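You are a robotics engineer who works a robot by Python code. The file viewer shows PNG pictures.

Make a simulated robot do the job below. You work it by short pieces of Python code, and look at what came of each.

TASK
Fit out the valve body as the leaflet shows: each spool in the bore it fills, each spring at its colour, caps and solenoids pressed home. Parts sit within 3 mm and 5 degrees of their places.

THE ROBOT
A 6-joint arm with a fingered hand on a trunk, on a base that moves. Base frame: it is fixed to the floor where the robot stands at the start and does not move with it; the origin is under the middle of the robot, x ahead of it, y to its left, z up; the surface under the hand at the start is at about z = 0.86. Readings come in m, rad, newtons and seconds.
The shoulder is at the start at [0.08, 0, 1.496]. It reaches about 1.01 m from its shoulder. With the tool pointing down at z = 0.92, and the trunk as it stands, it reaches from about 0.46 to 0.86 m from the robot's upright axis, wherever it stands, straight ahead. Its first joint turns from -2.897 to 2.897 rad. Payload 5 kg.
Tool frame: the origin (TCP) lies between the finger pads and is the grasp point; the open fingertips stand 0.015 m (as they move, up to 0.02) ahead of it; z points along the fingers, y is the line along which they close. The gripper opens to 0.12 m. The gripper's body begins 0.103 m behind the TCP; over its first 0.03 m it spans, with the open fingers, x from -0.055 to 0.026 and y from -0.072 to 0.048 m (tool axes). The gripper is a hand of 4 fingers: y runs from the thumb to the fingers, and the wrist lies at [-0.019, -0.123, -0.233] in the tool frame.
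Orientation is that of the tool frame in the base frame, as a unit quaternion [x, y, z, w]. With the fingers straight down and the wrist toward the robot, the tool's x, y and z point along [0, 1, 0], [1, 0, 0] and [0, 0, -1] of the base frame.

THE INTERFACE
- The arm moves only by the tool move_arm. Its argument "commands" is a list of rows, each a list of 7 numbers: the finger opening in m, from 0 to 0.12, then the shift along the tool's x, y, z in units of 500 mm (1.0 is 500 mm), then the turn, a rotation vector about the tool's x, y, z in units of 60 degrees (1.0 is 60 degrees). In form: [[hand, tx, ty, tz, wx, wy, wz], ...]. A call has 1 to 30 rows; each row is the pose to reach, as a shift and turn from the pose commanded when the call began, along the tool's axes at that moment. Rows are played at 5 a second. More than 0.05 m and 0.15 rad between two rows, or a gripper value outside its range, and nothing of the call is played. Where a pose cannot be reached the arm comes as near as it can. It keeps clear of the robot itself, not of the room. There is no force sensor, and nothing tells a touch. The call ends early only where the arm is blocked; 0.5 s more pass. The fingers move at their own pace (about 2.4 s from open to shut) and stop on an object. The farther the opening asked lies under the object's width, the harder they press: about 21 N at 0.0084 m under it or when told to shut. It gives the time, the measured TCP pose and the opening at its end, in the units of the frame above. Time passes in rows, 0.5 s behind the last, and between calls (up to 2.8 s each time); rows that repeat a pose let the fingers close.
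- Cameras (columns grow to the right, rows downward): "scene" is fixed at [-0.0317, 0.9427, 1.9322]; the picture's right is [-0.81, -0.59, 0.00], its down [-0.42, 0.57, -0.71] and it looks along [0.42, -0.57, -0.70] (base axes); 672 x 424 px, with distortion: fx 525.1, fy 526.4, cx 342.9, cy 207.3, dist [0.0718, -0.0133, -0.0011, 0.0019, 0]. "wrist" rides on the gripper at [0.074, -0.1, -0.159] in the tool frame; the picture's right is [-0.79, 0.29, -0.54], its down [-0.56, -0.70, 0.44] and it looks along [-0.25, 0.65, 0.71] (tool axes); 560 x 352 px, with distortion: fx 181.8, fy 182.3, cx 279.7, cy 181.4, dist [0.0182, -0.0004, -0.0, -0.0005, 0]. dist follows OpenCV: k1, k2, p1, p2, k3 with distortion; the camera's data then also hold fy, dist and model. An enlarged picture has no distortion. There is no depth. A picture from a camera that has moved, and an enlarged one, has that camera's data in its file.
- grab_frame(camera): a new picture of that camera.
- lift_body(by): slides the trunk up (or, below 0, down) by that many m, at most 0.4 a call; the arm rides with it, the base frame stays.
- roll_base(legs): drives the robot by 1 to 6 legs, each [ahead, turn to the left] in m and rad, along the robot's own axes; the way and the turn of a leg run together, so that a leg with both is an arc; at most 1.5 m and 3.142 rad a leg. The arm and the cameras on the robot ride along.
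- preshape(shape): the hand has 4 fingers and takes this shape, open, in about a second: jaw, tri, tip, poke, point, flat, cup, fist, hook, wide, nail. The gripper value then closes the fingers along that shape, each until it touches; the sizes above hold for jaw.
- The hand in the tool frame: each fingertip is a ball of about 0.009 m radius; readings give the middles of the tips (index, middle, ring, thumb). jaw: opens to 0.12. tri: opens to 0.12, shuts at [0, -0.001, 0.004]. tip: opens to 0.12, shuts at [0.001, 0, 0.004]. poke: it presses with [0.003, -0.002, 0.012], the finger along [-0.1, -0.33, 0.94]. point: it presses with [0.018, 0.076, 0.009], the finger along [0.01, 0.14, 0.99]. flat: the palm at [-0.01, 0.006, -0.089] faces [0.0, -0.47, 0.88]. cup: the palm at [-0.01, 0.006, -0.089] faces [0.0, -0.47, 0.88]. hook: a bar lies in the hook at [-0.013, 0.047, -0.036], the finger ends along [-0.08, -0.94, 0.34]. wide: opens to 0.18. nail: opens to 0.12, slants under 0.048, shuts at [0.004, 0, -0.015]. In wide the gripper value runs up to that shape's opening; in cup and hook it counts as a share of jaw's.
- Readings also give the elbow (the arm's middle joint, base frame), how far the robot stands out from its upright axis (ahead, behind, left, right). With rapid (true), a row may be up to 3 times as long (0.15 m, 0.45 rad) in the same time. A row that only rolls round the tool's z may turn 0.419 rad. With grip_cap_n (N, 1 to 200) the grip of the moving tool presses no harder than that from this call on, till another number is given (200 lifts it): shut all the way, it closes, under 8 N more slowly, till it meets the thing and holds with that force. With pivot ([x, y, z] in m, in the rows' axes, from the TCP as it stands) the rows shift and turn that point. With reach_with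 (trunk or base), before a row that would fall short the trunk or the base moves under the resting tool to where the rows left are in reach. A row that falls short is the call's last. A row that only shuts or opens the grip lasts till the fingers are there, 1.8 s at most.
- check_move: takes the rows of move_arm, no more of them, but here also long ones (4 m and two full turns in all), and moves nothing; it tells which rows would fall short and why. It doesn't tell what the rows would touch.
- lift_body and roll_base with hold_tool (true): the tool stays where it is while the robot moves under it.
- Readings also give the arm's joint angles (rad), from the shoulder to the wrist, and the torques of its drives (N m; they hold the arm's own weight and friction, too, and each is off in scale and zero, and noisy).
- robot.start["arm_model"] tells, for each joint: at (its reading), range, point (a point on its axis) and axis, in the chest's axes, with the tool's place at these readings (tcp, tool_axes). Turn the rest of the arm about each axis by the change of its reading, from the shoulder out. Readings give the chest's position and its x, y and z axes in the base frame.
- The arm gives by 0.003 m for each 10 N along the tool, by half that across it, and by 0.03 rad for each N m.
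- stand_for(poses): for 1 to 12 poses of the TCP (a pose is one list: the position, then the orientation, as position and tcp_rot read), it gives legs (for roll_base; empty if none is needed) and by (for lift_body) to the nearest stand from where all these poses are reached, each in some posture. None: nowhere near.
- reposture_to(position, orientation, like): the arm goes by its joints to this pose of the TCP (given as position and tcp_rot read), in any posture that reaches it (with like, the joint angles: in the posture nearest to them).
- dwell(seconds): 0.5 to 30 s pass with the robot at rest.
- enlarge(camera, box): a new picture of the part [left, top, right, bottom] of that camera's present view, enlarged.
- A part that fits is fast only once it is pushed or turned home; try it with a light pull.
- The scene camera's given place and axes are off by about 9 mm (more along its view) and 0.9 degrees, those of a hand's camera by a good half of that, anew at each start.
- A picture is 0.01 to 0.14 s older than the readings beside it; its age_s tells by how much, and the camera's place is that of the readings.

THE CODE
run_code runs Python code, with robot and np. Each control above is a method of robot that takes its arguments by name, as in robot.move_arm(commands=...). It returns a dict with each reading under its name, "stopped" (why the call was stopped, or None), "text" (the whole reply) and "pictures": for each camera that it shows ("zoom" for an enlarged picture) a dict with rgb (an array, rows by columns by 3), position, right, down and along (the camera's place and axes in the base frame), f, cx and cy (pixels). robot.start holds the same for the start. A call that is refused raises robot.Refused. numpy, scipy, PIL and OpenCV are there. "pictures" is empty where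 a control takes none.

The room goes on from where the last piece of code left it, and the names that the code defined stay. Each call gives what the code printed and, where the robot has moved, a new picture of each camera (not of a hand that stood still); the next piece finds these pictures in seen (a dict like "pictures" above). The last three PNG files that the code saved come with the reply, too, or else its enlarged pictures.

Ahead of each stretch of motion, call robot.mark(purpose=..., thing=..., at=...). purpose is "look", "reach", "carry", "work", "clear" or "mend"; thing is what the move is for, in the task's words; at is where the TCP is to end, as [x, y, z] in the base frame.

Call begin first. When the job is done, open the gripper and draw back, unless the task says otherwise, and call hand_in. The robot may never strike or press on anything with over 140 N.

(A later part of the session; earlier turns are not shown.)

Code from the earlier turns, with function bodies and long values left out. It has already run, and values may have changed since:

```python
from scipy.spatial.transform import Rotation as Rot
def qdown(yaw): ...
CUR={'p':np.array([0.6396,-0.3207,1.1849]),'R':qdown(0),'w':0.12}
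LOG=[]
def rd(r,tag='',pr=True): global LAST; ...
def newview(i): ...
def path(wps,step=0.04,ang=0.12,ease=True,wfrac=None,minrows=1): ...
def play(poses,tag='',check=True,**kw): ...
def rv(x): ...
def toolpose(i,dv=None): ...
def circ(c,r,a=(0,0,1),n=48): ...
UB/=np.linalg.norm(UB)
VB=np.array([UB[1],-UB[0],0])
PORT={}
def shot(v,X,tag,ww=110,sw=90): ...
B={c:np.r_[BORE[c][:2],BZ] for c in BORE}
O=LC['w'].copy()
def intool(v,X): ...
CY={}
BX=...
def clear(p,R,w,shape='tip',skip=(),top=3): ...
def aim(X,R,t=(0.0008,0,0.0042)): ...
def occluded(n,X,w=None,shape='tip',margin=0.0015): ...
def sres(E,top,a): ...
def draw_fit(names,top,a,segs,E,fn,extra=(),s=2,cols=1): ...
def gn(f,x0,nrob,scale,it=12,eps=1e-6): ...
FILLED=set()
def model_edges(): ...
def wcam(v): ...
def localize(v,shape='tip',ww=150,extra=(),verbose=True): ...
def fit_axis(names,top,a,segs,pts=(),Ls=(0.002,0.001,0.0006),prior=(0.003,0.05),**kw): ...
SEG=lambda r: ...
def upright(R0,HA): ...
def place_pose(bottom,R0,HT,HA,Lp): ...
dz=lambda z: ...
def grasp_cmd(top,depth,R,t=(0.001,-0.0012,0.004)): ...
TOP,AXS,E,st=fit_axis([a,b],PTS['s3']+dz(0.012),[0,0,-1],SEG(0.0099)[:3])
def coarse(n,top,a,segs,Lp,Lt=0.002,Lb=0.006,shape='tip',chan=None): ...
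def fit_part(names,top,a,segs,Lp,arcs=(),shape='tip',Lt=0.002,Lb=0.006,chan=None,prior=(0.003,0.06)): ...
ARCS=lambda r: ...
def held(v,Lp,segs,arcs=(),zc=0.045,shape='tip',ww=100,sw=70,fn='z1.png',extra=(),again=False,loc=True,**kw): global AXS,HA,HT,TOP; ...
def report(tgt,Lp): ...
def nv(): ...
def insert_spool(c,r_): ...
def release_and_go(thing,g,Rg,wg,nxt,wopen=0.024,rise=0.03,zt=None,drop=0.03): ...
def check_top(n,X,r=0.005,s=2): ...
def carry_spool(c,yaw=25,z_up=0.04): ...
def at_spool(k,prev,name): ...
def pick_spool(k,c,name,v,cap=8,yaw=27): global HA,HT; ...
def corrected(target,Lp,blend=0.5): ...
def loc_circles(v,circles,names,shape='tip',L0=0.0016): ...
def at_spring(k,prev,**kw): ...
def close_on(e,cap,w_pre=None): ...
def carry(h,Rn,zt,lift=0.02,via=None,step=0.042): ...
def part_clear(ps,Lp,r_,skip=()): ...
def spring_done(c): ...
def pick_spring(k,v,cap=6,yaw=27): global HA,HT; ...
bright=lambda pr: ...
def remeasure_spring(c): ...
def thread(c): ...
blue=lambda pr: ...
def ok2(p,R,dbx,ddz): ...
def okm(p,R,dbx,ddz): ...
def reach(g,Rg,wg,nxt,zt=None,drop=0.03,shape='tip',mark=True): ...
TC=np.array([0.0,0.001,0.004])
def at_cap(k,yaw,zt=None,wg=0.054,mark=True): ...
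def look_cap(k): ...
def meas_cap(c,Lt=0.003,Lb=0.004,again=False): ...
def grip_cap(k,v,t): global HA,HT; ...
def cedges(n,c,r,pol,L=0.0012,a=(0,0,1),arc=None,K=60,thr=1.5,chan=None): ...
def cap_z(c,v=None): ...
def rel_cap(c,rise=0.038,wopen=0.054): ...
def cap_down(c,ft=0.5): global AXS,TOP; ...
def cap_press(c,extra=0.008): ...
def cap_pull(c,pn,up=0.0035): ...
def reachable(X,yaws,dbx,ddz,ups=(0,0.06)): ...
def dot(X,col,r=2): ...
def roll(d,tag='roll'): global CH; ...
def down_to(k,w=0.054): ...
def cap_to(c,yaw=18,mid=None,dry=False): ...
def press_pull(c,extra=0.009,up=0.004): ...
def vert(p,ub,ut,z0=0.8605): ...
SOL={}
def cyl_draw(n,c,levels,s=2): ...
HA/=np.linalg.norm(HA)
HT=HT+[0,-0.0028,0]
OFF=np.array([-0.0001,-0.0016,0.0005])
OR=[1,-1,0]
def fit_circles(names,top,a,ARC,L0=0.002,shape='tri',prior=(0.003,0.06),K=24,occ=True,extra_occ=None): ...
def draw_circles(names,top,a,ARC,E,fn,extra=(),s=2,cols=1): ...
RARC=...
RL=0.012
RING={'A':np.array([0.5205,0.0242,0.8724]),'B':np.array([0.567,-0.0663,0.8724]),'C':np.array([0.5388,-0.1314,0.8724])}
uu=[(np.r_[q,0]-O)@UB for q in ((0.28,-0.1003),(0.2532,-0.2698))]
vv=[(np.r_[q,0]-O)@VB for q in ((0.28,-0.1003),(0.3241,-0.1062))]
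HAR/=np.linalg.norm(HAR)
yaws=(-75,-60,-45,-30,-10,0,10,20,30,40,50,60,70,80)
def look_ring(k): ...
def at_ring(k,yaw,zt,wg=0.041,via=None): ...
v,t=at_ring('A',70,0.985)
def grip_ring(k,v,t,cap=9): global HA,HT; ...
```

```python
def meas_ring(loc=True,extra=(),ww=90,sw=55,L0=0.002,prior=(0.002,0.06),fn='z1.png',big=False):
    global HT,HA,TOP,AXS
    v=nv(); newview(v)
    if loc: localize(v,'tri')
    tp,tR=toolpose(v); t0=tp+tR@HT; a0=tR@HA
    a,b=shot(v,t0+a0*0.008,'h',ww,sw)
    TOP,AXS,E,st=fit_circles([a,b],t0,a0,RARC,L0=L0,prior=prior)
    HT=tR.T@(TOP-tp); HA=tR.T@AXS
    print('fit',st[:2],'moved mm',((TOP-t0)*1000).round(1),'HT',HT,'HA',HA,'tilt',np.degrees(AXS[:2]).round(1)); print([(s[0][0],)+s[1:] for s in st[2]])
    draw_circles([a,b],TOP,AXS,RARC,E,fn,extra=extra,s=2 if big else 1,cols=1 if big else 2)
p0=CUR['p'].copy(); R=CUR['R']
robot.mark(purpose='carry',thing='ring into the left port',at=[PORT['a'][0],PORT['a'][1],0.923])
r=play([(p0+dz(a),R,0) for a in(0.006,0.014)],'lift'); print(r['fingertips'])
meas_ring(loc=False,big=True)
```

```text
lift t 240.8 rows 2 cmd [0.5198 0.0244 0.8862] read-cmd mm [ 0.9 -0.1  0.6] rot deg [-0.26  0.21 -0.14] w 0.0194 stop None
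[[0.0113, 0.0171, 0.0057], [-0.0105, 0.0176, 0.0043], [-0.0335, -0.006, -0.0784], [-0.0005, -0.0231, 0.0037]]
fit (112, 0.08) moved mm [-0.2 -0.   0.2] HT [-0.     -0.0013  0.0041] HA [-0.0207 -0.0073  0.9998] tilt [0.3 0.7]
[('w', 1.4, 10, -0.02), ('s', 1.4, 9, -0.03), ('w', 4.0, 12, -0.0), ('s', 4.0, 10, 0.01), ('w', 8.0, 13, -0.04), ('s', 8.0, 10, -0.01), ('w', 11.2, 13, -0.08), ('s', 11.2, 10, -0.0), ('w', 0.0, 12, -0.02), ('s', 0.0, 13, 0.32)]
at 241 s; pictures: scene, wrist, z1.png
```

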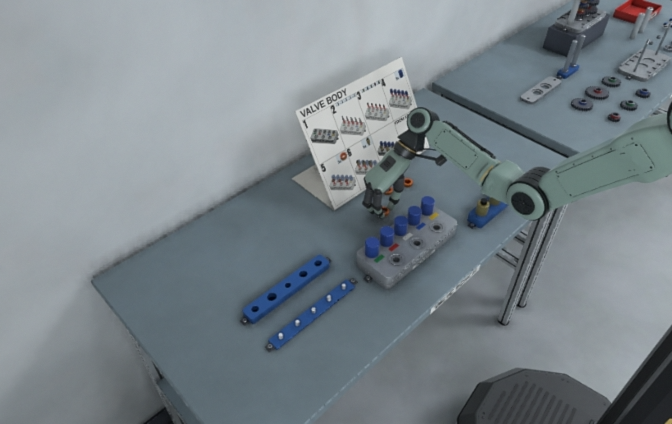

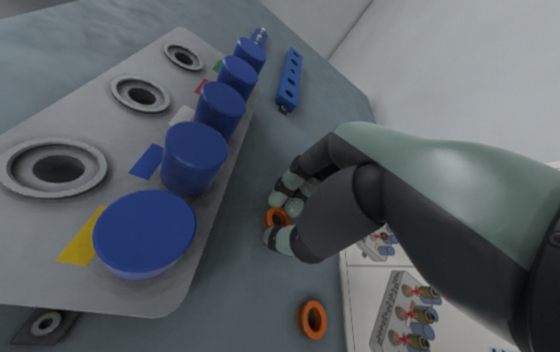

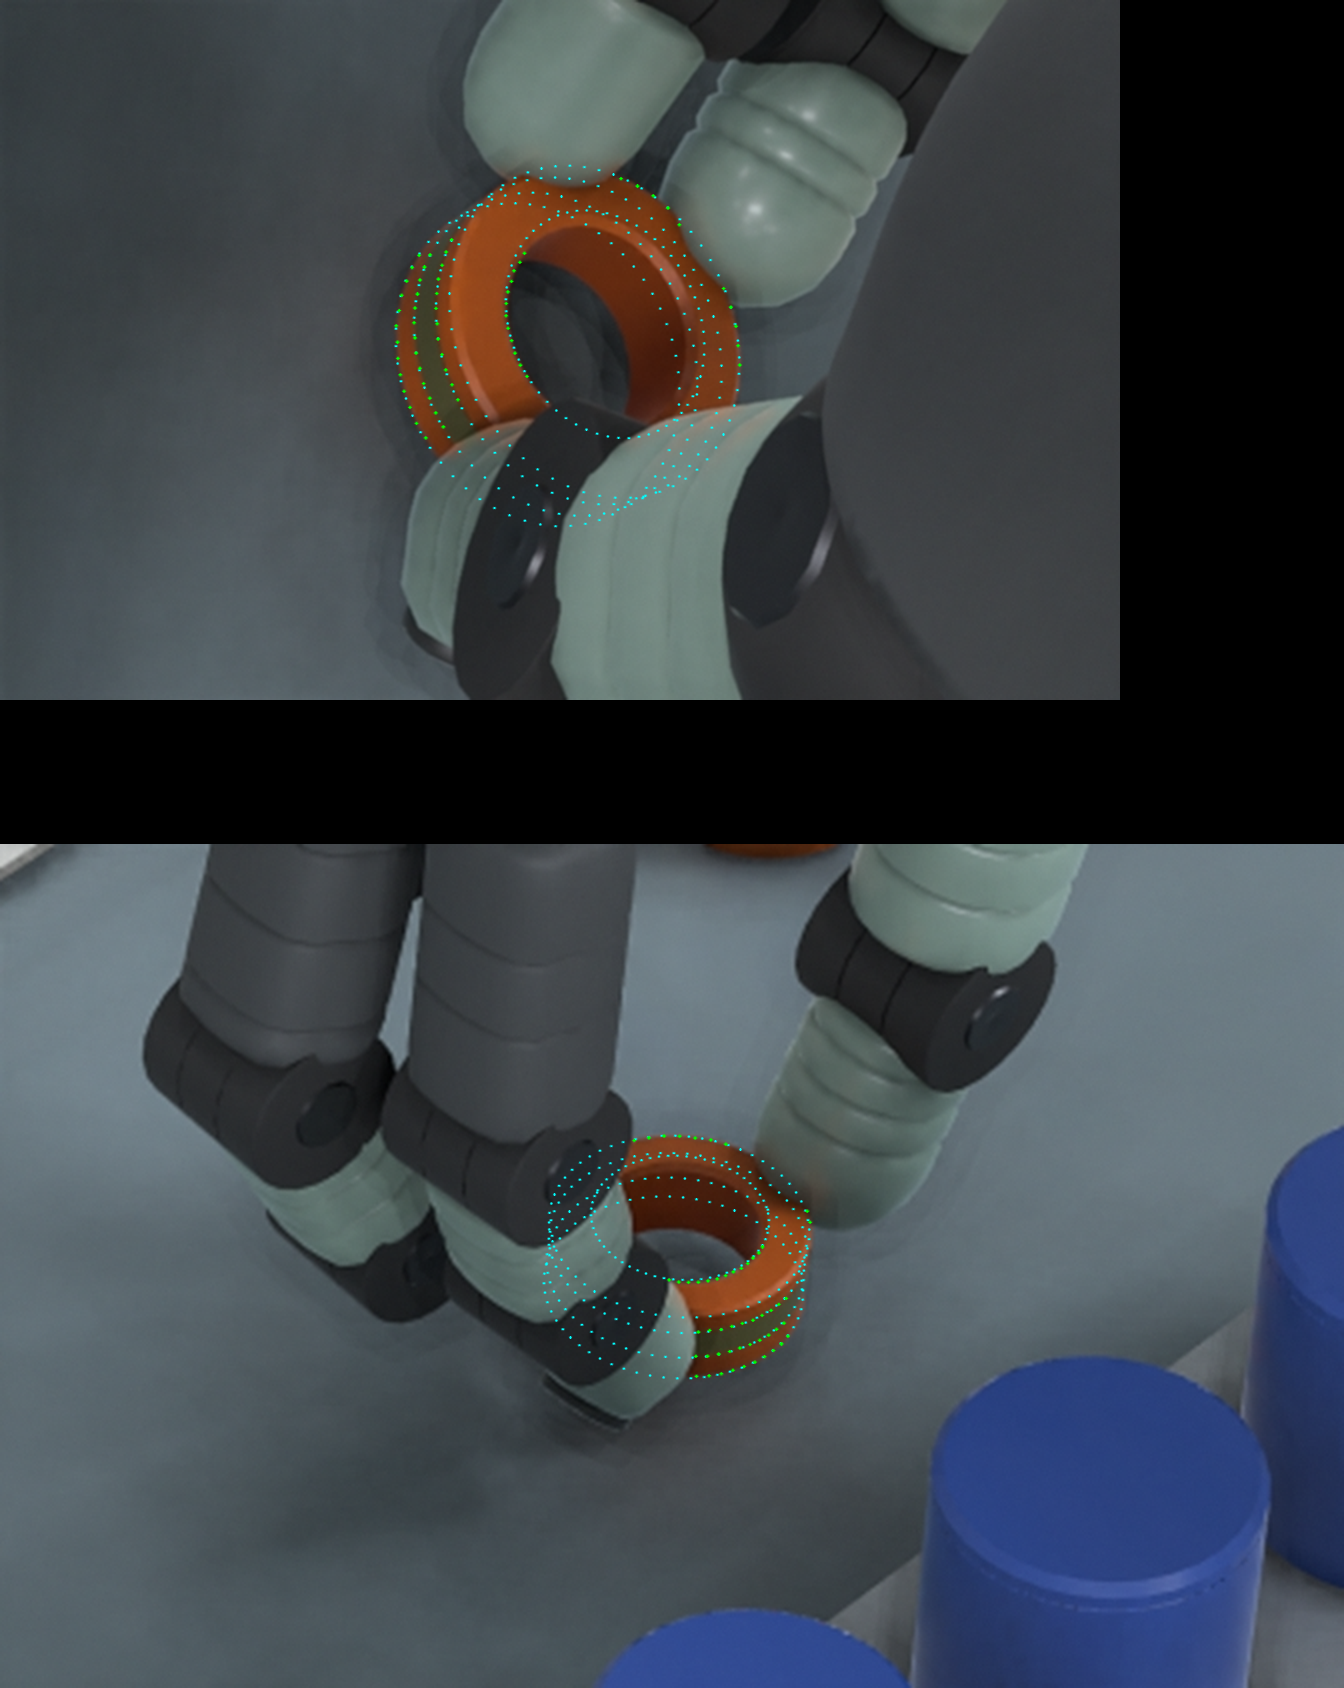

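```python
PF={k:np.r_[PORT[k][:2],0.9068] for k in 'abc'}
def ring_to(k,yaw=75,hov=0.0065,zt=0.982,dry=False):
    h,Rn=place_pose(PF[k]+dz(hov),qdown(yaw),HT,HA,RL); h=h-OFF
    p0=CUR['p'].copy(); d=h-p0; d[2]=0; L=np.linalg.norm(d); d/=L
    w=[]
    if p0[2]<0.88: w=[(p0+dz(0.014),CUR['R'],0,0.008)]
    a=p0+d*0.012; a[2]=0.935; b=p0+d*0.04; b[2]=zt-0.004; c=h-d*0.03; c[2]=zt; e=h-d*0.003; e[2]=zt-0.014
    w+=[(a,CUR['R'],0,0.025),(b,CUR['R'],0,0.035),(c,Rn,0,0.04),(e,Rn,0,0.03),(h+dz(0.015),Rn,0,0.02),(h,Rn,0,0.009)]
    ps=path(w); pc=part_clear(ps,RL,0.015); hc=sorted([clear(p+OFF,R,0.022,'tri',skip=('table','body'),top=1)[0] for p,R,w in ps])[:3]; print(pc,hc)
    if dry: return
    assert pc[0][0]>5 and hc[0][0]>3
    r=play(ps,'hover '+k); print(r['fingertips'])
    return meas_at(k)
def meas_at(k):
    meas_ring(extra=[circ(PF[k]+dz(0.0029),0.0189),circ(PF[k]+dz(0.0029),0.0157)],big=True); report(PF[k],RL); return TOP+AXS*RL-PF[k]
FILLED.add('porta') if isinstance(FILLED,set) else FILLED.append('porta')
e=ring_to('a')
```

```text
[(14.2, 'capr'), (15.3, 'capw'), (20.6, 'stemw'), (20.7, 'stemr')] [(11.4, 'ring', 'capg'), (13.1, 'middle', 'capg'), (14.3, 'middle', 'capg')]
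hover a t 243.4 rows 12 cmd [0.3837 0.1739 0.9289] read-cmd mm [ 0.4 -1.1  0.1] rot deg [0.01 0.02 0.18] w 0.0195 stop None
[[0.0113, 0.0171, 0.0057], [-0.0105, 0.0176, 0.0043], [-0.0327, -0.0041, -0.0784], [-0.0005, -0.0231, 0.0037]]
loc 82 n 114 med px 0.19 dv [ 0.5  0.1  0.4 -0.1  0.  -0. ] tool-cmd mm [ 0.8 -0.8  0.9] deg [-0.01 -0.04  0.2 ]
fit (106, 0.06) moved mm [-0.1  0.1  0. ] HT [ 0.0001 -0.0012  0.0041] HA [-0.0249 -0.0086  0.9997] tilt [ 0.3 -0.1]
[('w', 1.4, 11, -0.06), ('s', 1.4, 8, -0.05), ('w', 4.0, 12, -0.04), ('s', 4.0, 9, -0.03), ('w', 8.0, 13, -0.03), ('s', 8.0, 8, 0.01), ('w', 11.2, 13, -0.05), ('s', 11.2, 8, 0.0), ('w', 0.0, 12, 0.05), ('s', 0.0, 12, 0.09)]
bottom - target mm [0.86 0.86 6.85] tilt [ 0.26 -0.14]
at 243 s; pictures: scene, wrist, z1.png
```

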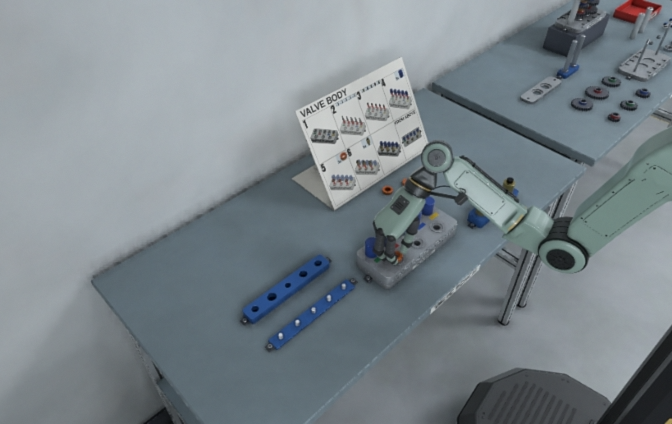

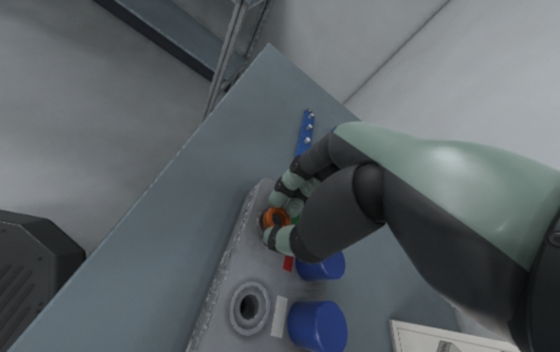

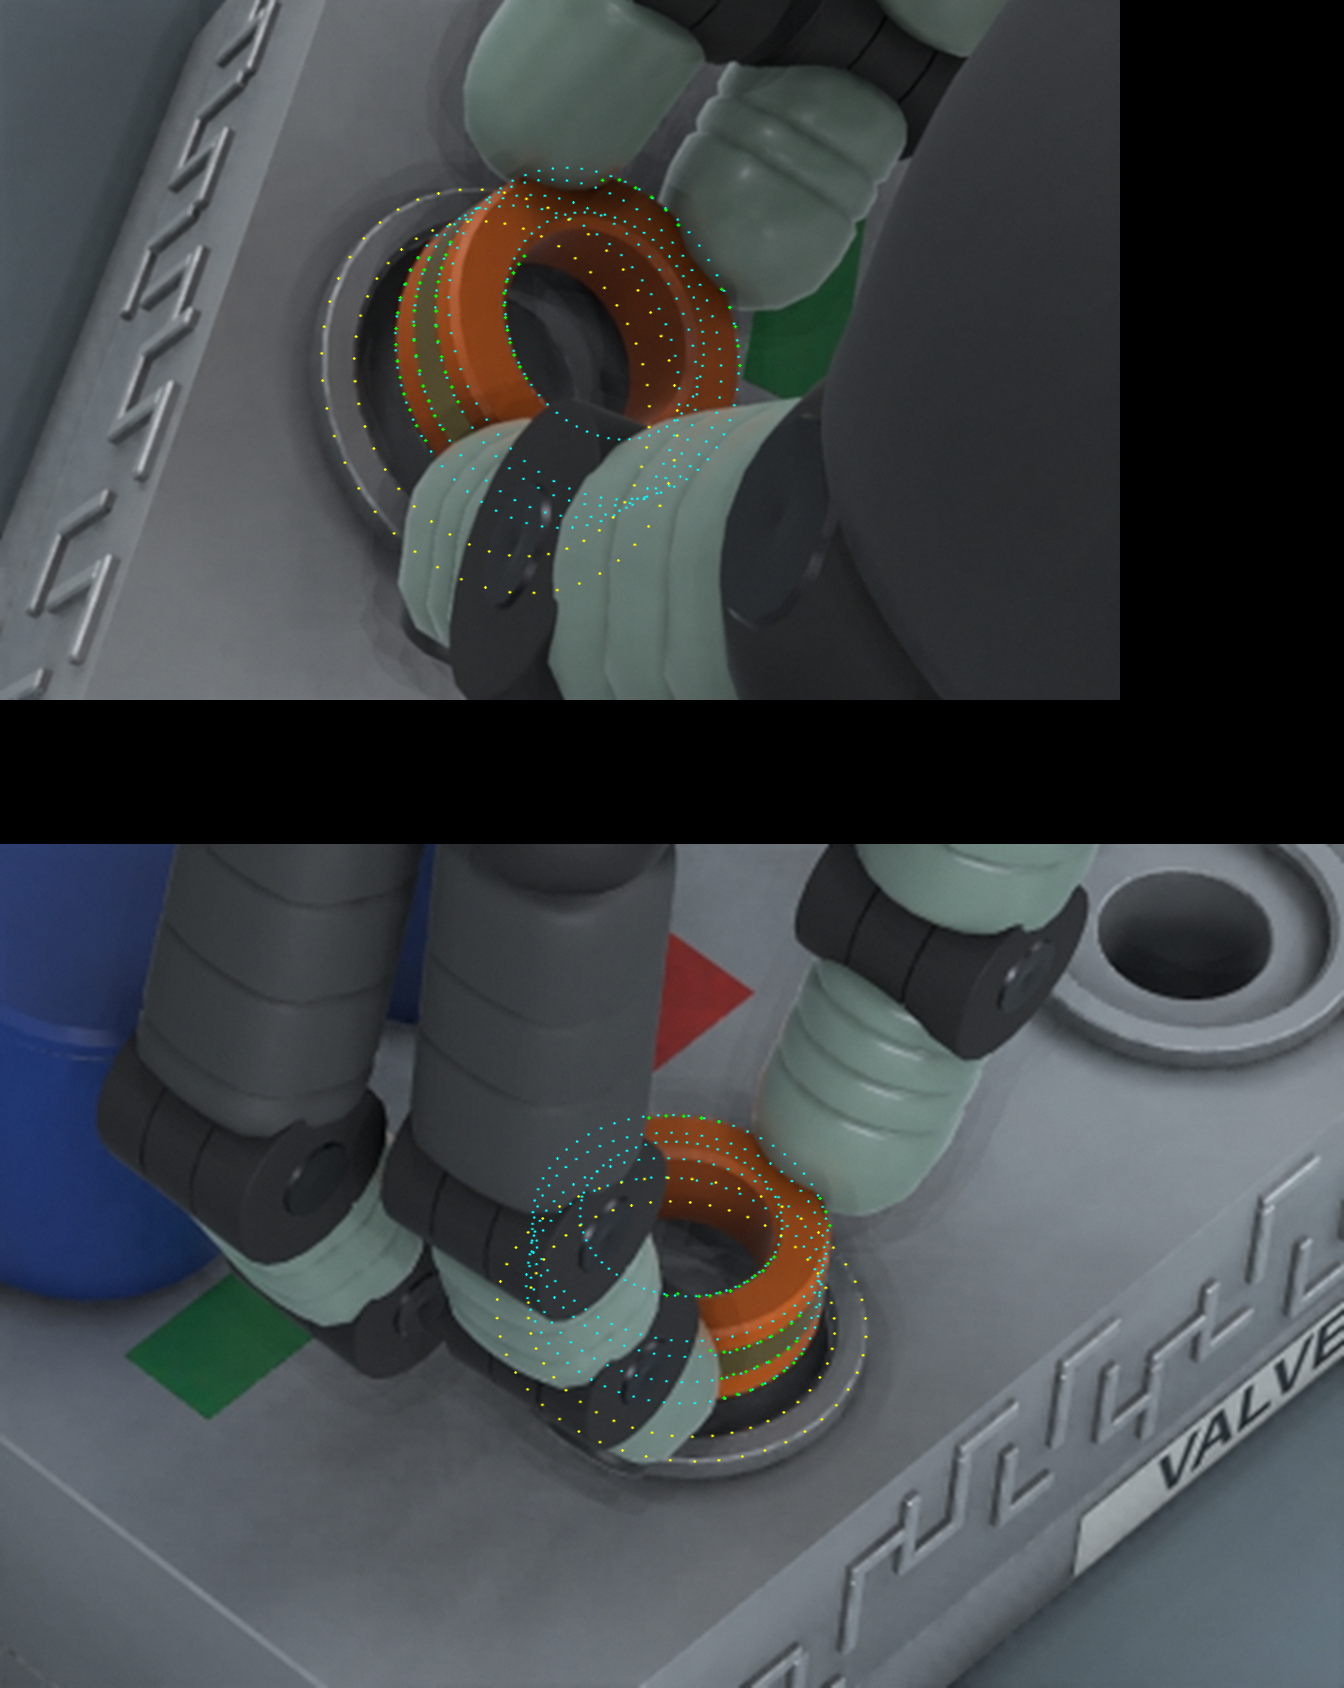

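```python
OFF=np.array([0.0004,-0.0011,0.0006])
def ring_down(k):
    global AXS,TOP
    bot=TOP+AXS*RL
    if np.degrees(np.linalg.norm(AXS[:2]))<1.0: AXS=np.array([0,0,-1.]); TOP=bot-AXS*RL
    p1,Rn=corrected(PF[k],RL)
    r=play([(p1+dz(0.0045),Rn,0),(p1+dz(0.002),Rn,0),(p1,Rn,0)],'lower '+k); print(r['fingertips'],r['joint torques'])
    return meas_at(k)
e=ring_down('a')
```

```text
lower a t 244.5 rows 3 cmd [0.383  0.1732 0.9222] read-cmd mm [ 0.9 -1.   1.7] rot deg [-0.01 -0.09  0.18] w 0.0196 stop None
[[0.0113, 0.0171, 0.0057], [-0.0105, 0.0176, 0.0043], [-0.0327, -0.0041, -0.0784], [-0.0005, -0.0231, 0.0037]] [-1.7, 16.55, -0.03, 7.48, 0.92, 0.38, -0.13]
loc 83 n 110 med px 0.24 dv [ 0.6 -0.2 -0.1 -0.   0.1 -0. ] tool-cmd mm [ 0.9 -1.6  1.9] deg [-0.01 -0.12  0.19]
fit (108, 0.07) moved mm [0.  0.2 0.1] HT [ 0.0001 -0.001   0.004 ] HA [-0.0357 -0.0217  0.9991] tilt [ 0.7 -1. ]
[('w', 1.4, 11, -0.01), ('s', 1.4, 8, -0.03), ('w', 4.0, 12, -0.05), ('s', 4.0, 10, -0.05), ('w', 8.0, 12, -0.0), ('s', 8.0, 8, 0.05), ('w', 11.2, 13, -0.12), ('s', 11.2, 8, -0.03), ('w', 0.0, 14, 0.03), ('s', 0.0, 12, 0.13)]
bottom - target mm [ 0.49 -0.63  1.33] tilt [ 0.74 -1.03]
at 244 s; pictures: scene, wrist, z1.png
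```

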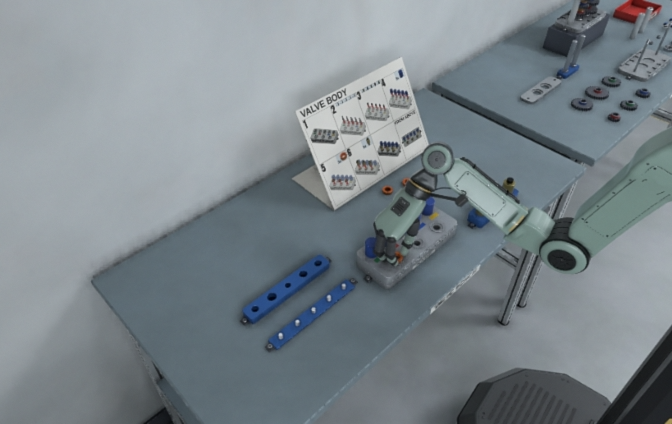

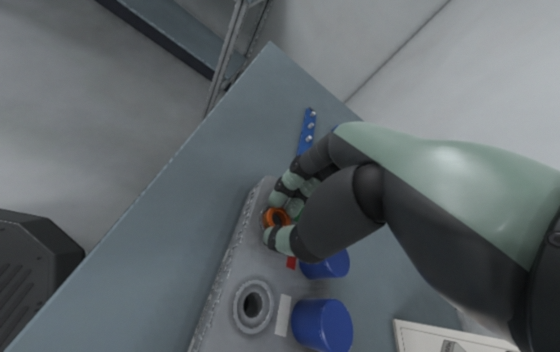

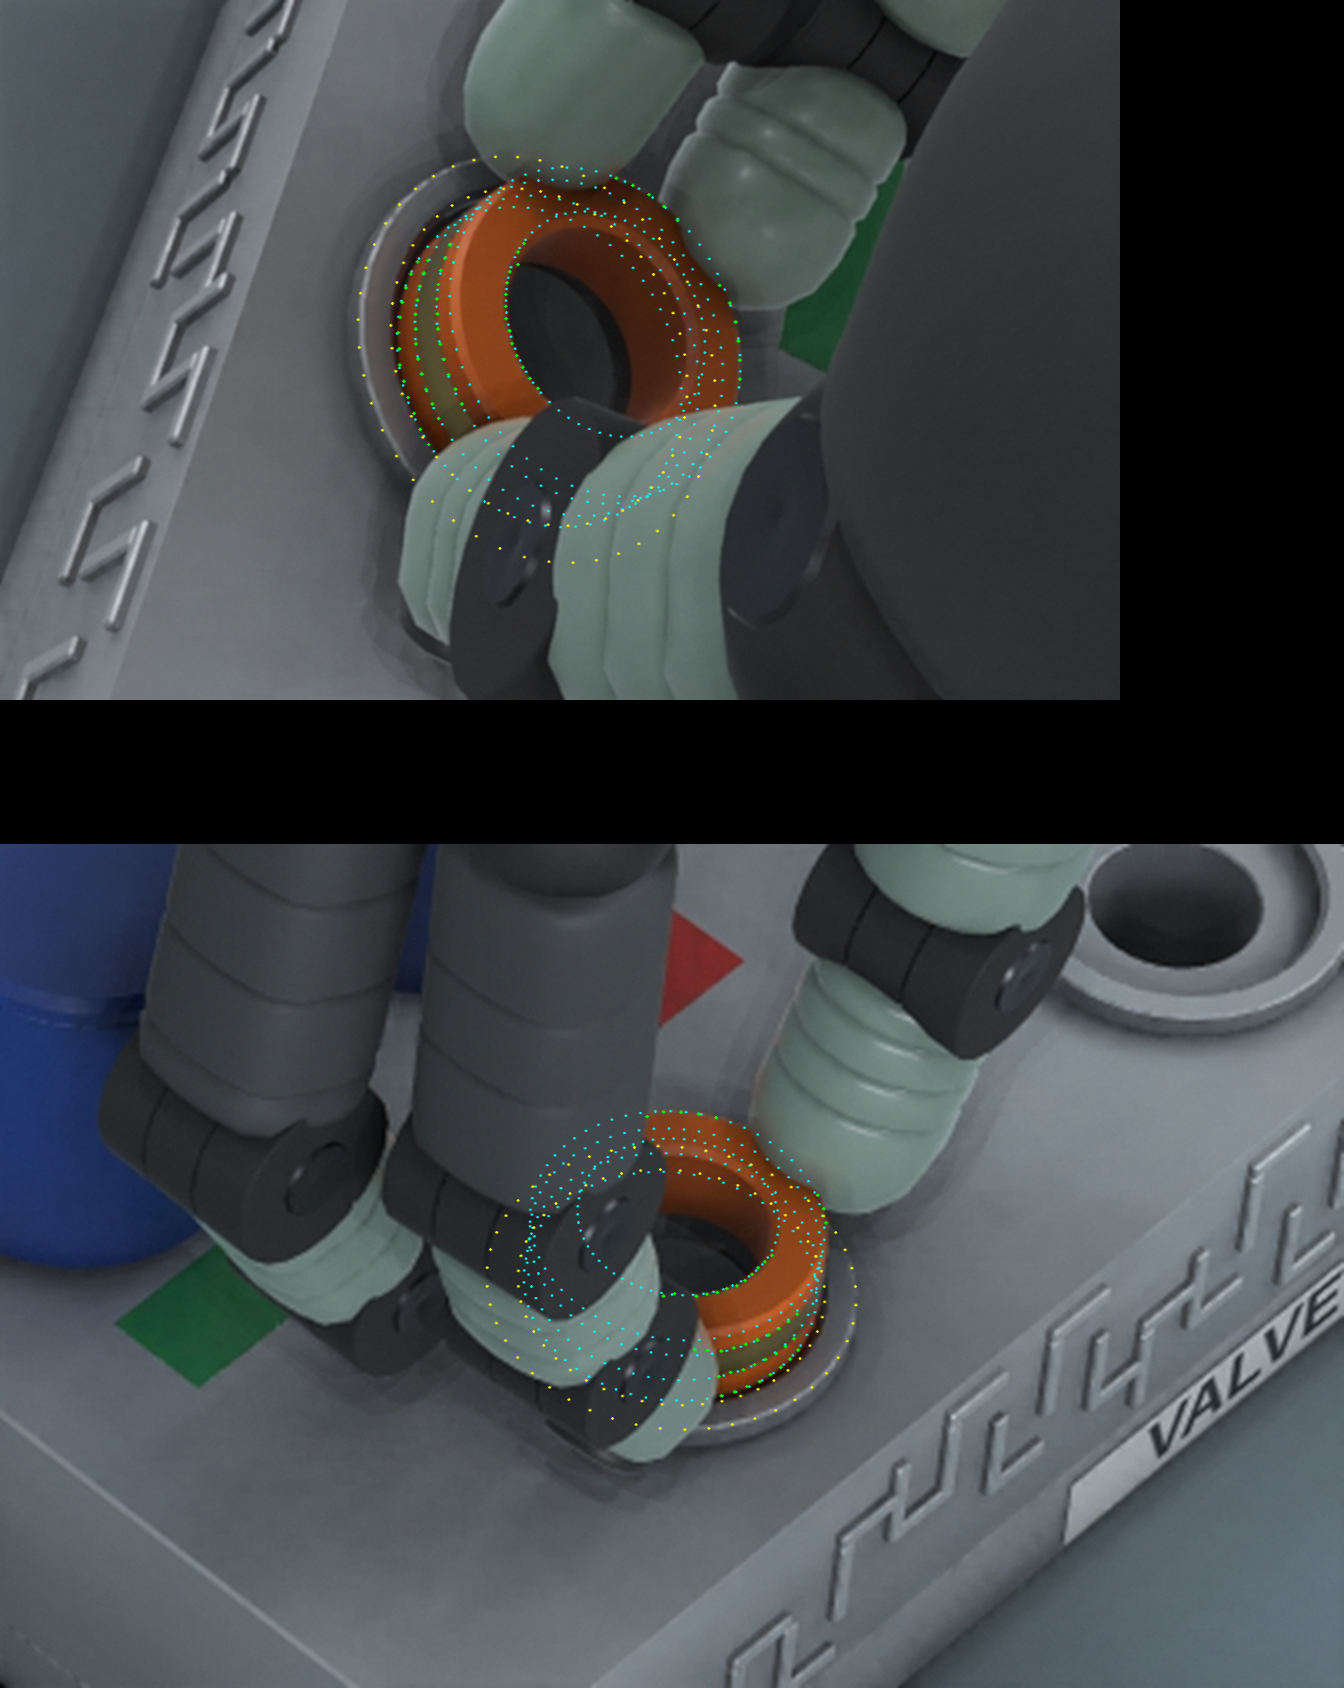

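```python
print([(tg,r['joint torques']) for tg,r in LOG[-2:]])
def ring_release(k,e,wopen=0.034):
    R=CUR['R']; p=CUR['p']-np.r_[e[:2],min(e[2],0.0008)]; ps=[]
    if np.linalg.norm(e[:2])>0.0005: ps=[(p,R,0)]
    else: p=CUR['p'].copy()
    robot.mark(purpose='clear',thing='ring',at=(p+dz(0.05)).tolist())
    cl=clear(p+OFF,R,wopen,'tri',skip=('table','body'),top=2); print(cl); assert cl[0][0]>1.5
    r=play(ps+[(p,R,wopen)],'open '+k); print(r['fingertips'],r['joint torques'])
    return check_ring(k)
RARC2=[RARC[0],RARC[1],RARC[2],RARC[4]]
def check_ring(k,wrist=True):
    v=nv(); newview(v)
    if wrist: localize(v,'tri')
    a,b=shot(v,PF[k]+dz(0.006),'c',90 if wrist else 0,50); nm=[a,b] if wrist else [b]
    t,aa,E,st=fit_circles(nm,PF[k]+dz(RL),[0,0,-1.],RARC2,L0=0.002,prior=(0.002,0.06))
    print('ring',k,'bottom-floor mm',((t+aa*RL-PF[k])*1000).round(2),'tilt',np.degrees(aa[:2]).round(1),st[:2])
    draw_circles(nm,t,aa,RARC2,E,'z1.png',s=2,cols=1); return t,aa
ring_release('a',e)
```

```text
[('hover a', [-2.32, 16.34, 0.55, 8.17, 1.27, 0.57, -0.12]), ('lower a', [-1.7, 16.55, -0.03, 7.48, 0.92, 0.38, -0.13])]
[(4.0, 'ring', 'capg'), (12.8, 'ring', 'stemg')]
open a t 246.0 rows 2 cmd [0.3825 0.1738 0.9214] read-cmd mm [ 1.  -0.3  0.7] rot deg [-0.01 -0.09  0.18] w 0.0347 stop None
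[[0.0103, 0.0252, 0.0046], [-0.0106, 0.0261, 0.0052], [-0.0333, -0.0086, -0.0667], [0.0003, -0.0282, 0.0032]] [-1.53, 16.04, -0.56, 8.66, 1.36, 0.41, 0.04]
loc 84 n 104 med px 0.19 dv [-0.1  0.   0.4 -0.1  0.  -0.1] tool-cmd mm [ 0.6 -0.8  1.2] deg [-0.03 -0.16  0.2 ]
ring a bottom-floor mm [-0.22  0.11 -0.38] tilt [-0.2 -0.1] (140, 0.08)
at 246 s; pictures: scene, wrist, z1.png
```

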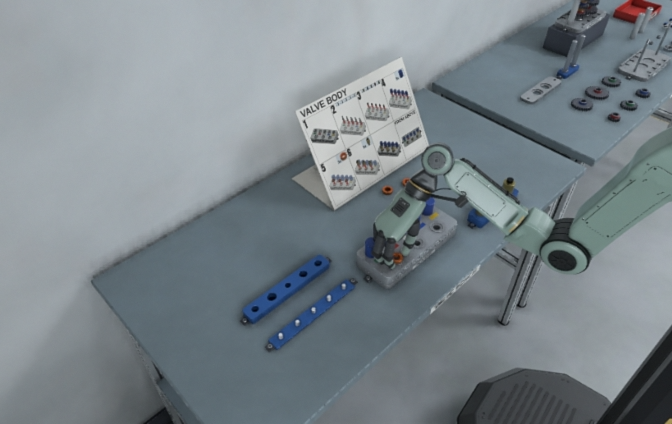

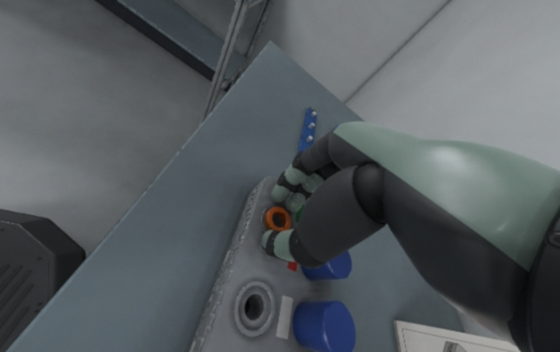

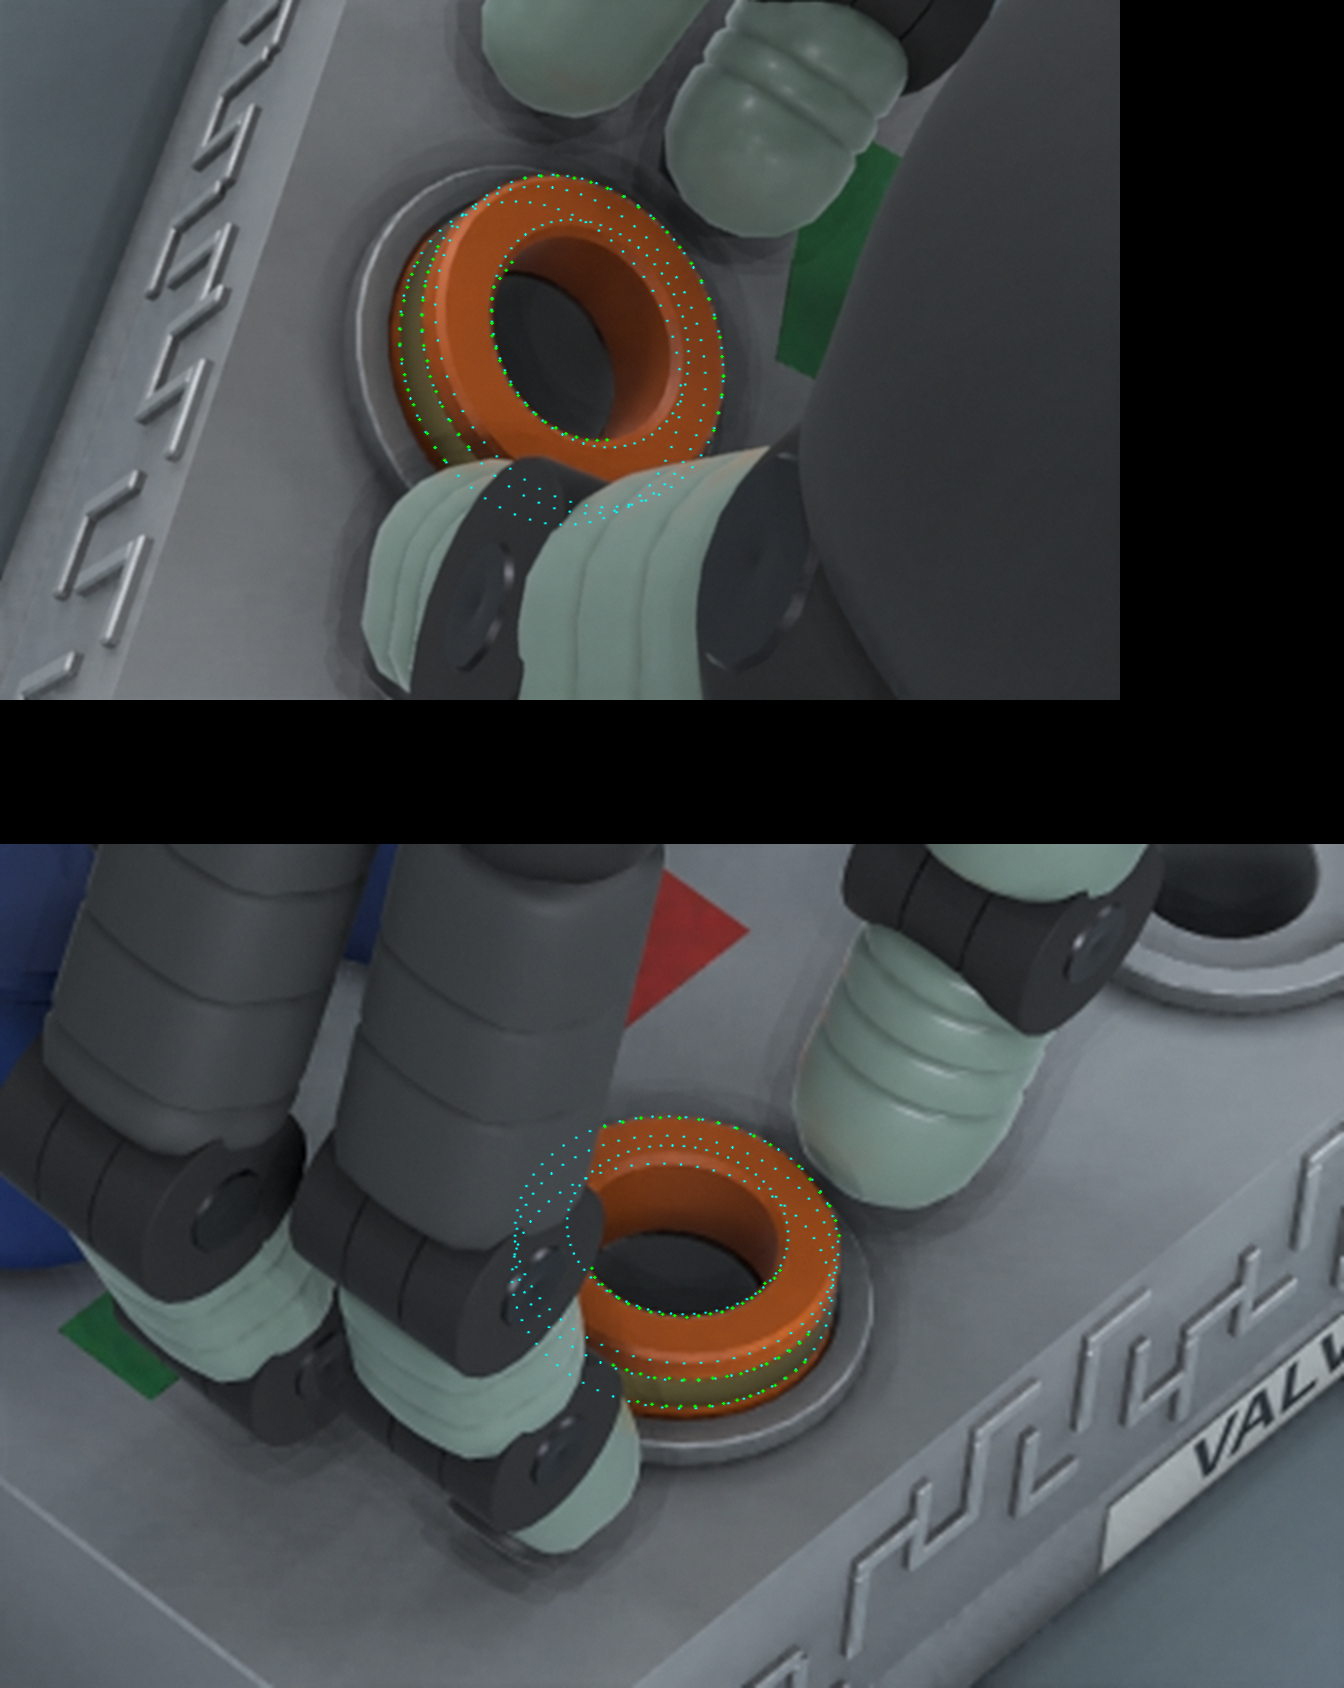

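```python
CY['ringa']=(PF['a'],0.015,0.9188)
def at_ring(k,yaw,zt=0.982,wg=0.040):
    R=upright(qdown(yaw),HAR); g=aim(np.r_[RING[k][:2],0.8735],R,TC)-OFF
    p0=CUR['p'].copy(); R0=CUR['R']; w0=CUR['w']; d=g-p0; d[2]=0; L=np.linalg.norm(d); d/=L
    robot.mark(purpose='reach',thing='ring',at=(g-dz(0.002)).tolist())
    a=p0+d*0.004; a[2]=zt-0.018; a2=p0+d*0.03; a2[2]=zt; b=g-d*0.06; b[2]=zt-0.006; c=g-d*0.012; c[2]=g[2]+0.06
    ps=path([(p0+dz(0.015),R0,w0,0.015),(a,R0,w0,0.03),(a2,R0,wg,0.04),(b,R,wg,0.045),(c,R,wg,0.04),(g+dz(0.022),R,wg,0.03),(g,R,wg,0.012)])
    cl=sorted([clear(p+OFF,R_,w,'tri',skip=('table','body'),top=1)[0] for p,R_,w in ps]); print(cl[:5]); assert cl[0][0]>3
    play(ps,'at ring '+k); return look_ring(k)
def grip_ring(k,v,t,cap=9):
    global HT,HA
    ti=intool(v,t); ti[2]=0.5*(ti[2]+intool(v,RING[k])[2]); want=np.array([0,0.0,0.0032])
    r=close_on(ti-want,cap); print(r['joint torques']); assert r['width']>0.017
    HA=CUR['R'].T@[0,0,-1.]; CY.pop('ring'+k)
    v=nv(); newview(v); a,b=shot(v,RING[k]-dz(0.005),'g',100,65)
    t,aa,E,st=fit_circles([a,b],RING[k],[0,0,-1.],RARC,L0=0.002,prior=(0.0015,0.03))
    print('ring moved mm',((t-RING[k])*1000).round(1),'tilt',np.degrees(aa[:2]).round(1),'in tool',intool(v,t),st[:2]); HT=intool(v,t)
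    draw_circles([a,b],t,aa,RARC,E,'z1.png',s=1,cols=2)
v,t=at_ring('C',70)
```

```text
[(2.1, 'thumb', 'ringa'), (6.0, 'thumb', 'ringC'), (7.0, 'thumb', 'ringC'), (13.3, 'thumb', 'ringC'), (15.0, 'middle', 'capg')]
Traceback (most recent call last):
  File "code135", line 19, in <module>
    v,t=at_ring('C',70)
        ~~~~~~~^^^^^^^^
  File "code135", line 8, in at_ring
    cl=sorted([clear(p+OFF,R_,w,'tri',skip=('table','body'),top=1)[0] for p,R_,w in ps]); print(cl[:5]); assert cl[0][0]>3
                                                                                                                ^^^^^^^^^^
AssertionError
at 246 s; pictures: none, as the robot has not moved
```

```python
def at_ring(k,yaw,zt=0.982,wg=0.040):
    R=upright(qdown(yaw),HAR); g=aim(np.r_[RING[k][:2],0.8735],R,TC)-OFF
    p0=CUR['p'].copy(); R0=CUR['R']; w0=CUR['w']; d=g-p0; d[2]=0; L=np.linalg.norm(d); d/=L
    a=p0+d*0.004; a[2]=zt-0.018; a2=p0+d*0.03; a2[2]=zt; b=g-d*0.06; b[2]=zt-0.006; c=g-d*0.012; c[2]=g[2]+0.06
    ps=path([(p0+dz(0.015),R0,w0,0.015),(a,R0,w0,0.03),(a2,R0,wg,0.04),(b,R,wg,0.045),(c,R,wg,0.04),(g+dz(0.022),R,wg,0.03),(g,R,wg,0.012)])
    cl=sorted([clear(p+OFF,R_,w,'tri',skip=('table','body'),top=1)[0] for p,R_,w in ps[1:]]); print(cl[:5]); assert cl[0][0]>3
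    robot.mark(purpose='reach',thing='ring',at=(g-dz(0.002)).tolist())
    play(ps,'at ring '+k); return look_ring(k)
v,t=at_ring('C',70)
```

```text
[(6.0, 'thumb', 'ringC'), (7.0, 'thumb', 'ringC'), (13.3, 'thumb', 'ringC'), (15.0, 'middle', 'capg'), (17.1, 'thumb', 'capb')]
at ring C t 249.5 rows 15 cmd [ 0.5381 -0.1314  0.8769] read-cmd mm [ 2.1  0.1 -0.6] rot deg [-0.12  0.3   0.31] w 0.0392 stop None
[[0.0105, 0.0289, 0.0047], [-0.0102, 0.0293, 0.0046], [-0.0328, -0.0087, -0.0658], [0.0002, -0.0303, 0.0026]] ring top in tool by readings [0.0011 0.0001 0.004 ] by picture [ 0.0003 -0.0005  0.0057] (104, 0.04, [('w85_g', 1.4, 24, -0.0), ('w85_g', 4.0, 22, -0.0), ('w85_g', 8.0, 19, 0.04), ('w85_g', 11.2, 17, -0.04), ('w85_g', 0.0, 22, -0.08)])
at 249 s; pictures: scene, wrist, z1.png
```

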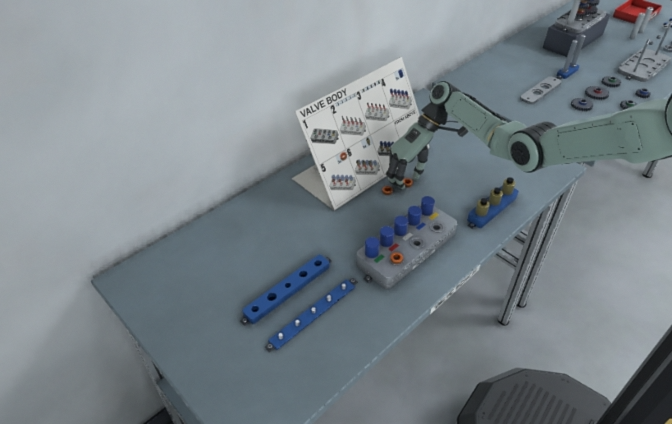

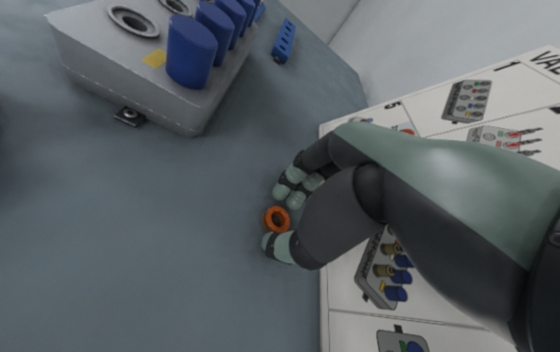

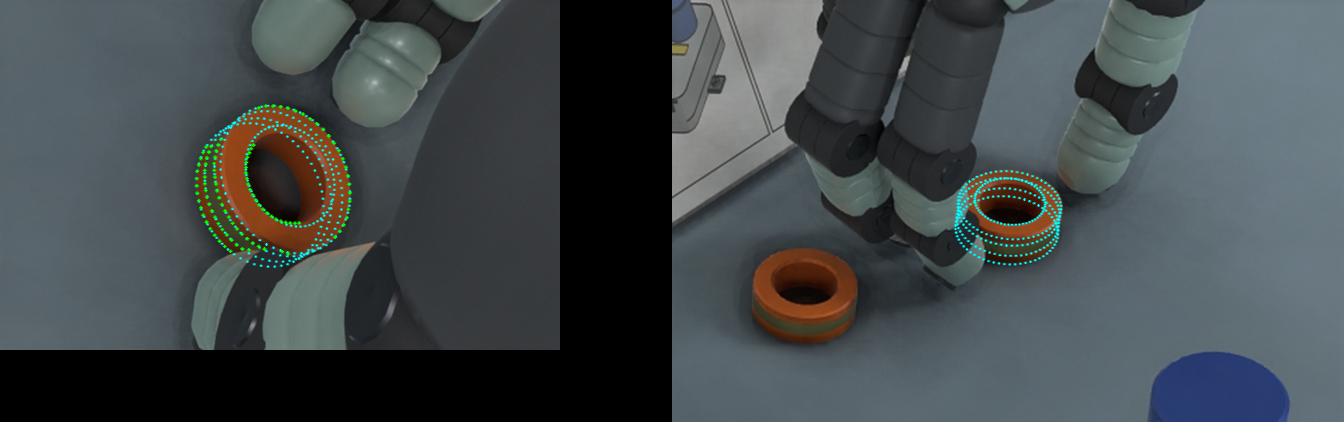

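```python
def grip_ring(k,v,t,cap=9):
    global HT,HA
    ti=intool(v,t); want=np.array([0,0.0,0.0030])
    r=close_on(ti-want,cap); print(r['joint torques']); assert r['width']>0.017
    HA=CUR['R'].T@[0,0,-1.]; CY.pop('ring'+k)
    v=nv(); newview(v); a,b=shot(v,RING[k]-dz(0.005),'g',100,65)
    t,aa,E,st=fit_circles([a,b],RING[k],[0,0,-1.],RARC,L0=0.002,prior=(0.0015,0.03))
    print('ring moved mm',((t-RING[k])*1000).round(1),'tilt',np.degrees(aa[:2]).round(1),'in tool',intool(v,t),st[:2]); HT=intool(v,t)
    draw_circles([a,b],t,aa,RARC,E,'z1.png',s=1,cols=2)
grip_ring('C',v,t)
ring_to('b',dry=True)
```

```text
close t 250.9 rows 2 cmd [ 0.5376 -0.1317  0.8742] read-cmd mm [ 1.3 -0.8  2. ] rot deg [-0.33  0.45  0.2 ] w 0.0227 stop None
[[0.0111, 0.0186, 0.0051], [-0.0113, 0.0192, 0.0049], [-0.0327, -0.0083, -0.0695], [-0.0003, -0.0224, 0.0029]]
[-2.75, 25.78, 0.29, 7.11, 1.5, -0.15, -0.02]
ring moved mm [-0.4 -2.3 -0.5] tilt [-0.3  0.8] in tool [-0.0001 -0.0008  0.0039] (121, 0.09)
[(16.6, 'capb'), (16.6, 'capy'), (16.9, 'capw'), (20.9, 'stemb')] [(14.2, 'ring', 'capw'), (18.3, 'ring', 'capw'), (18.6, 'thumb', 'capy')]
at 251 s; pictures: scene, wrist, z1.png
```

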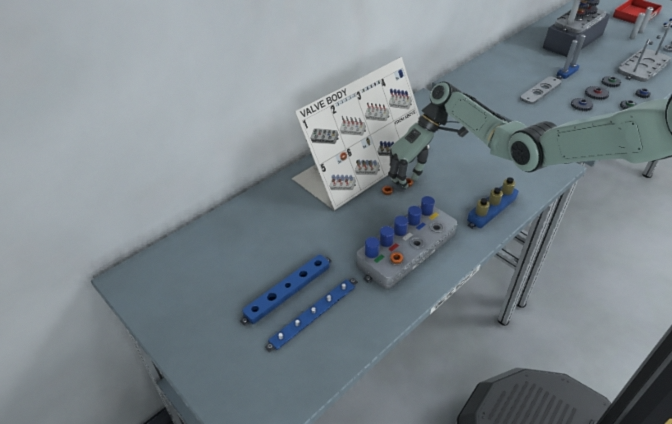

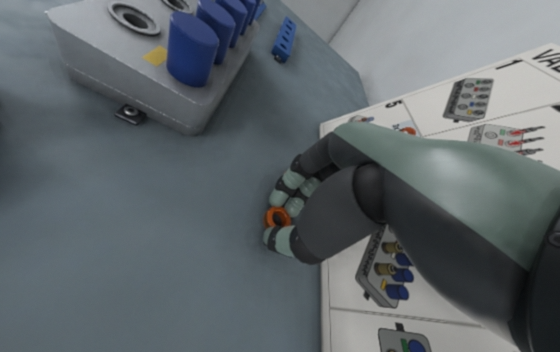

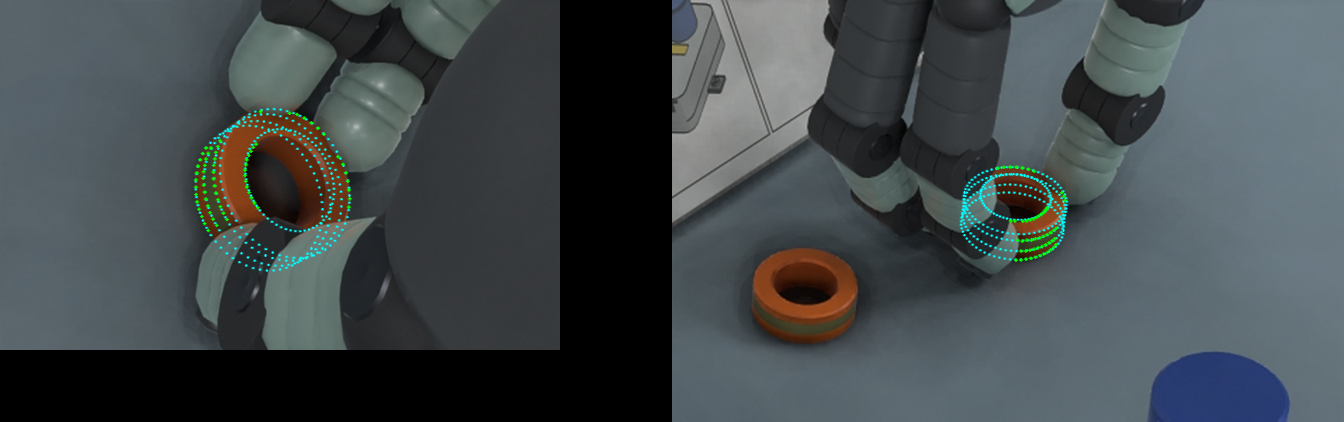

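```python
HA=np.array([-0.024,-0.010,1.0]); HA/=np.linalg.norm(HA)
FILLED.add('portb') if isinstance(FILLED,set) else FILLED.append('portb')
robot.mark(purpose='carry',thing='ring into the middle port',at=[PF['b'][0],PF['b'][1],0.923])
e=ring_to('b')
```

```text
[(16.6, 'capb'), (16.6, 'capy'), (17.0, 'capw'), (21.0, 'stemb')] [(13.8, 'ring', 'capw'), (17.9, 'ring', 'capw'), (18.8, 'middle', 'capw')]
hover b t 254.5 rows 16 cmd [0.3711 0.0941 0.9286] read-cmd mm [-0.  -0.2  0.8] rot deg [-0.06 -0.02 -0.17] w 0.0209 stop None
[[0.011, 0.0168, 0.0049], [-0.0109, 0.0182, 0.0054], [-0.0334, -0.0049, -0.0783], [-0.0002, -0.0224, 0.0042]]
loc 87 n 117 med px 0.14 dv [ 0.4  0.6  0.4 -0.1  0.1  0.1] tool-cmd mm [ 0.8 -0.8  1.1] deg [-0.11 -0.02 -0.13]
fit (99, 0.06) moved mm [-0.1 -0.3 -0. ] HT [-0.0001 -0.0011  0.004 ] HA [-0.0415  0.0009  0.9991] tilt [1.1 0.2]
[('w', 1.4, 11, -0.03), ('s', 1.4, 6, 0.03), ('w', 4.0, 12, -0.01), ('s', 4.0, 8, -0.03), ('w', 8.0, 12, -0.02), ('s', 8.0, 7, -0.01), ('w', 11.2, 13, -0.07), ('s', 11.2, 8, 0.02), ('w', 0.0, 13, 0.05), ('s', 0.0, 9, 0.13)]
bottom - target mm [0.5  0.09 7.03] tilt [1.15 0.23]
at 255 s; pictures: scene, wrist, z1.png
```

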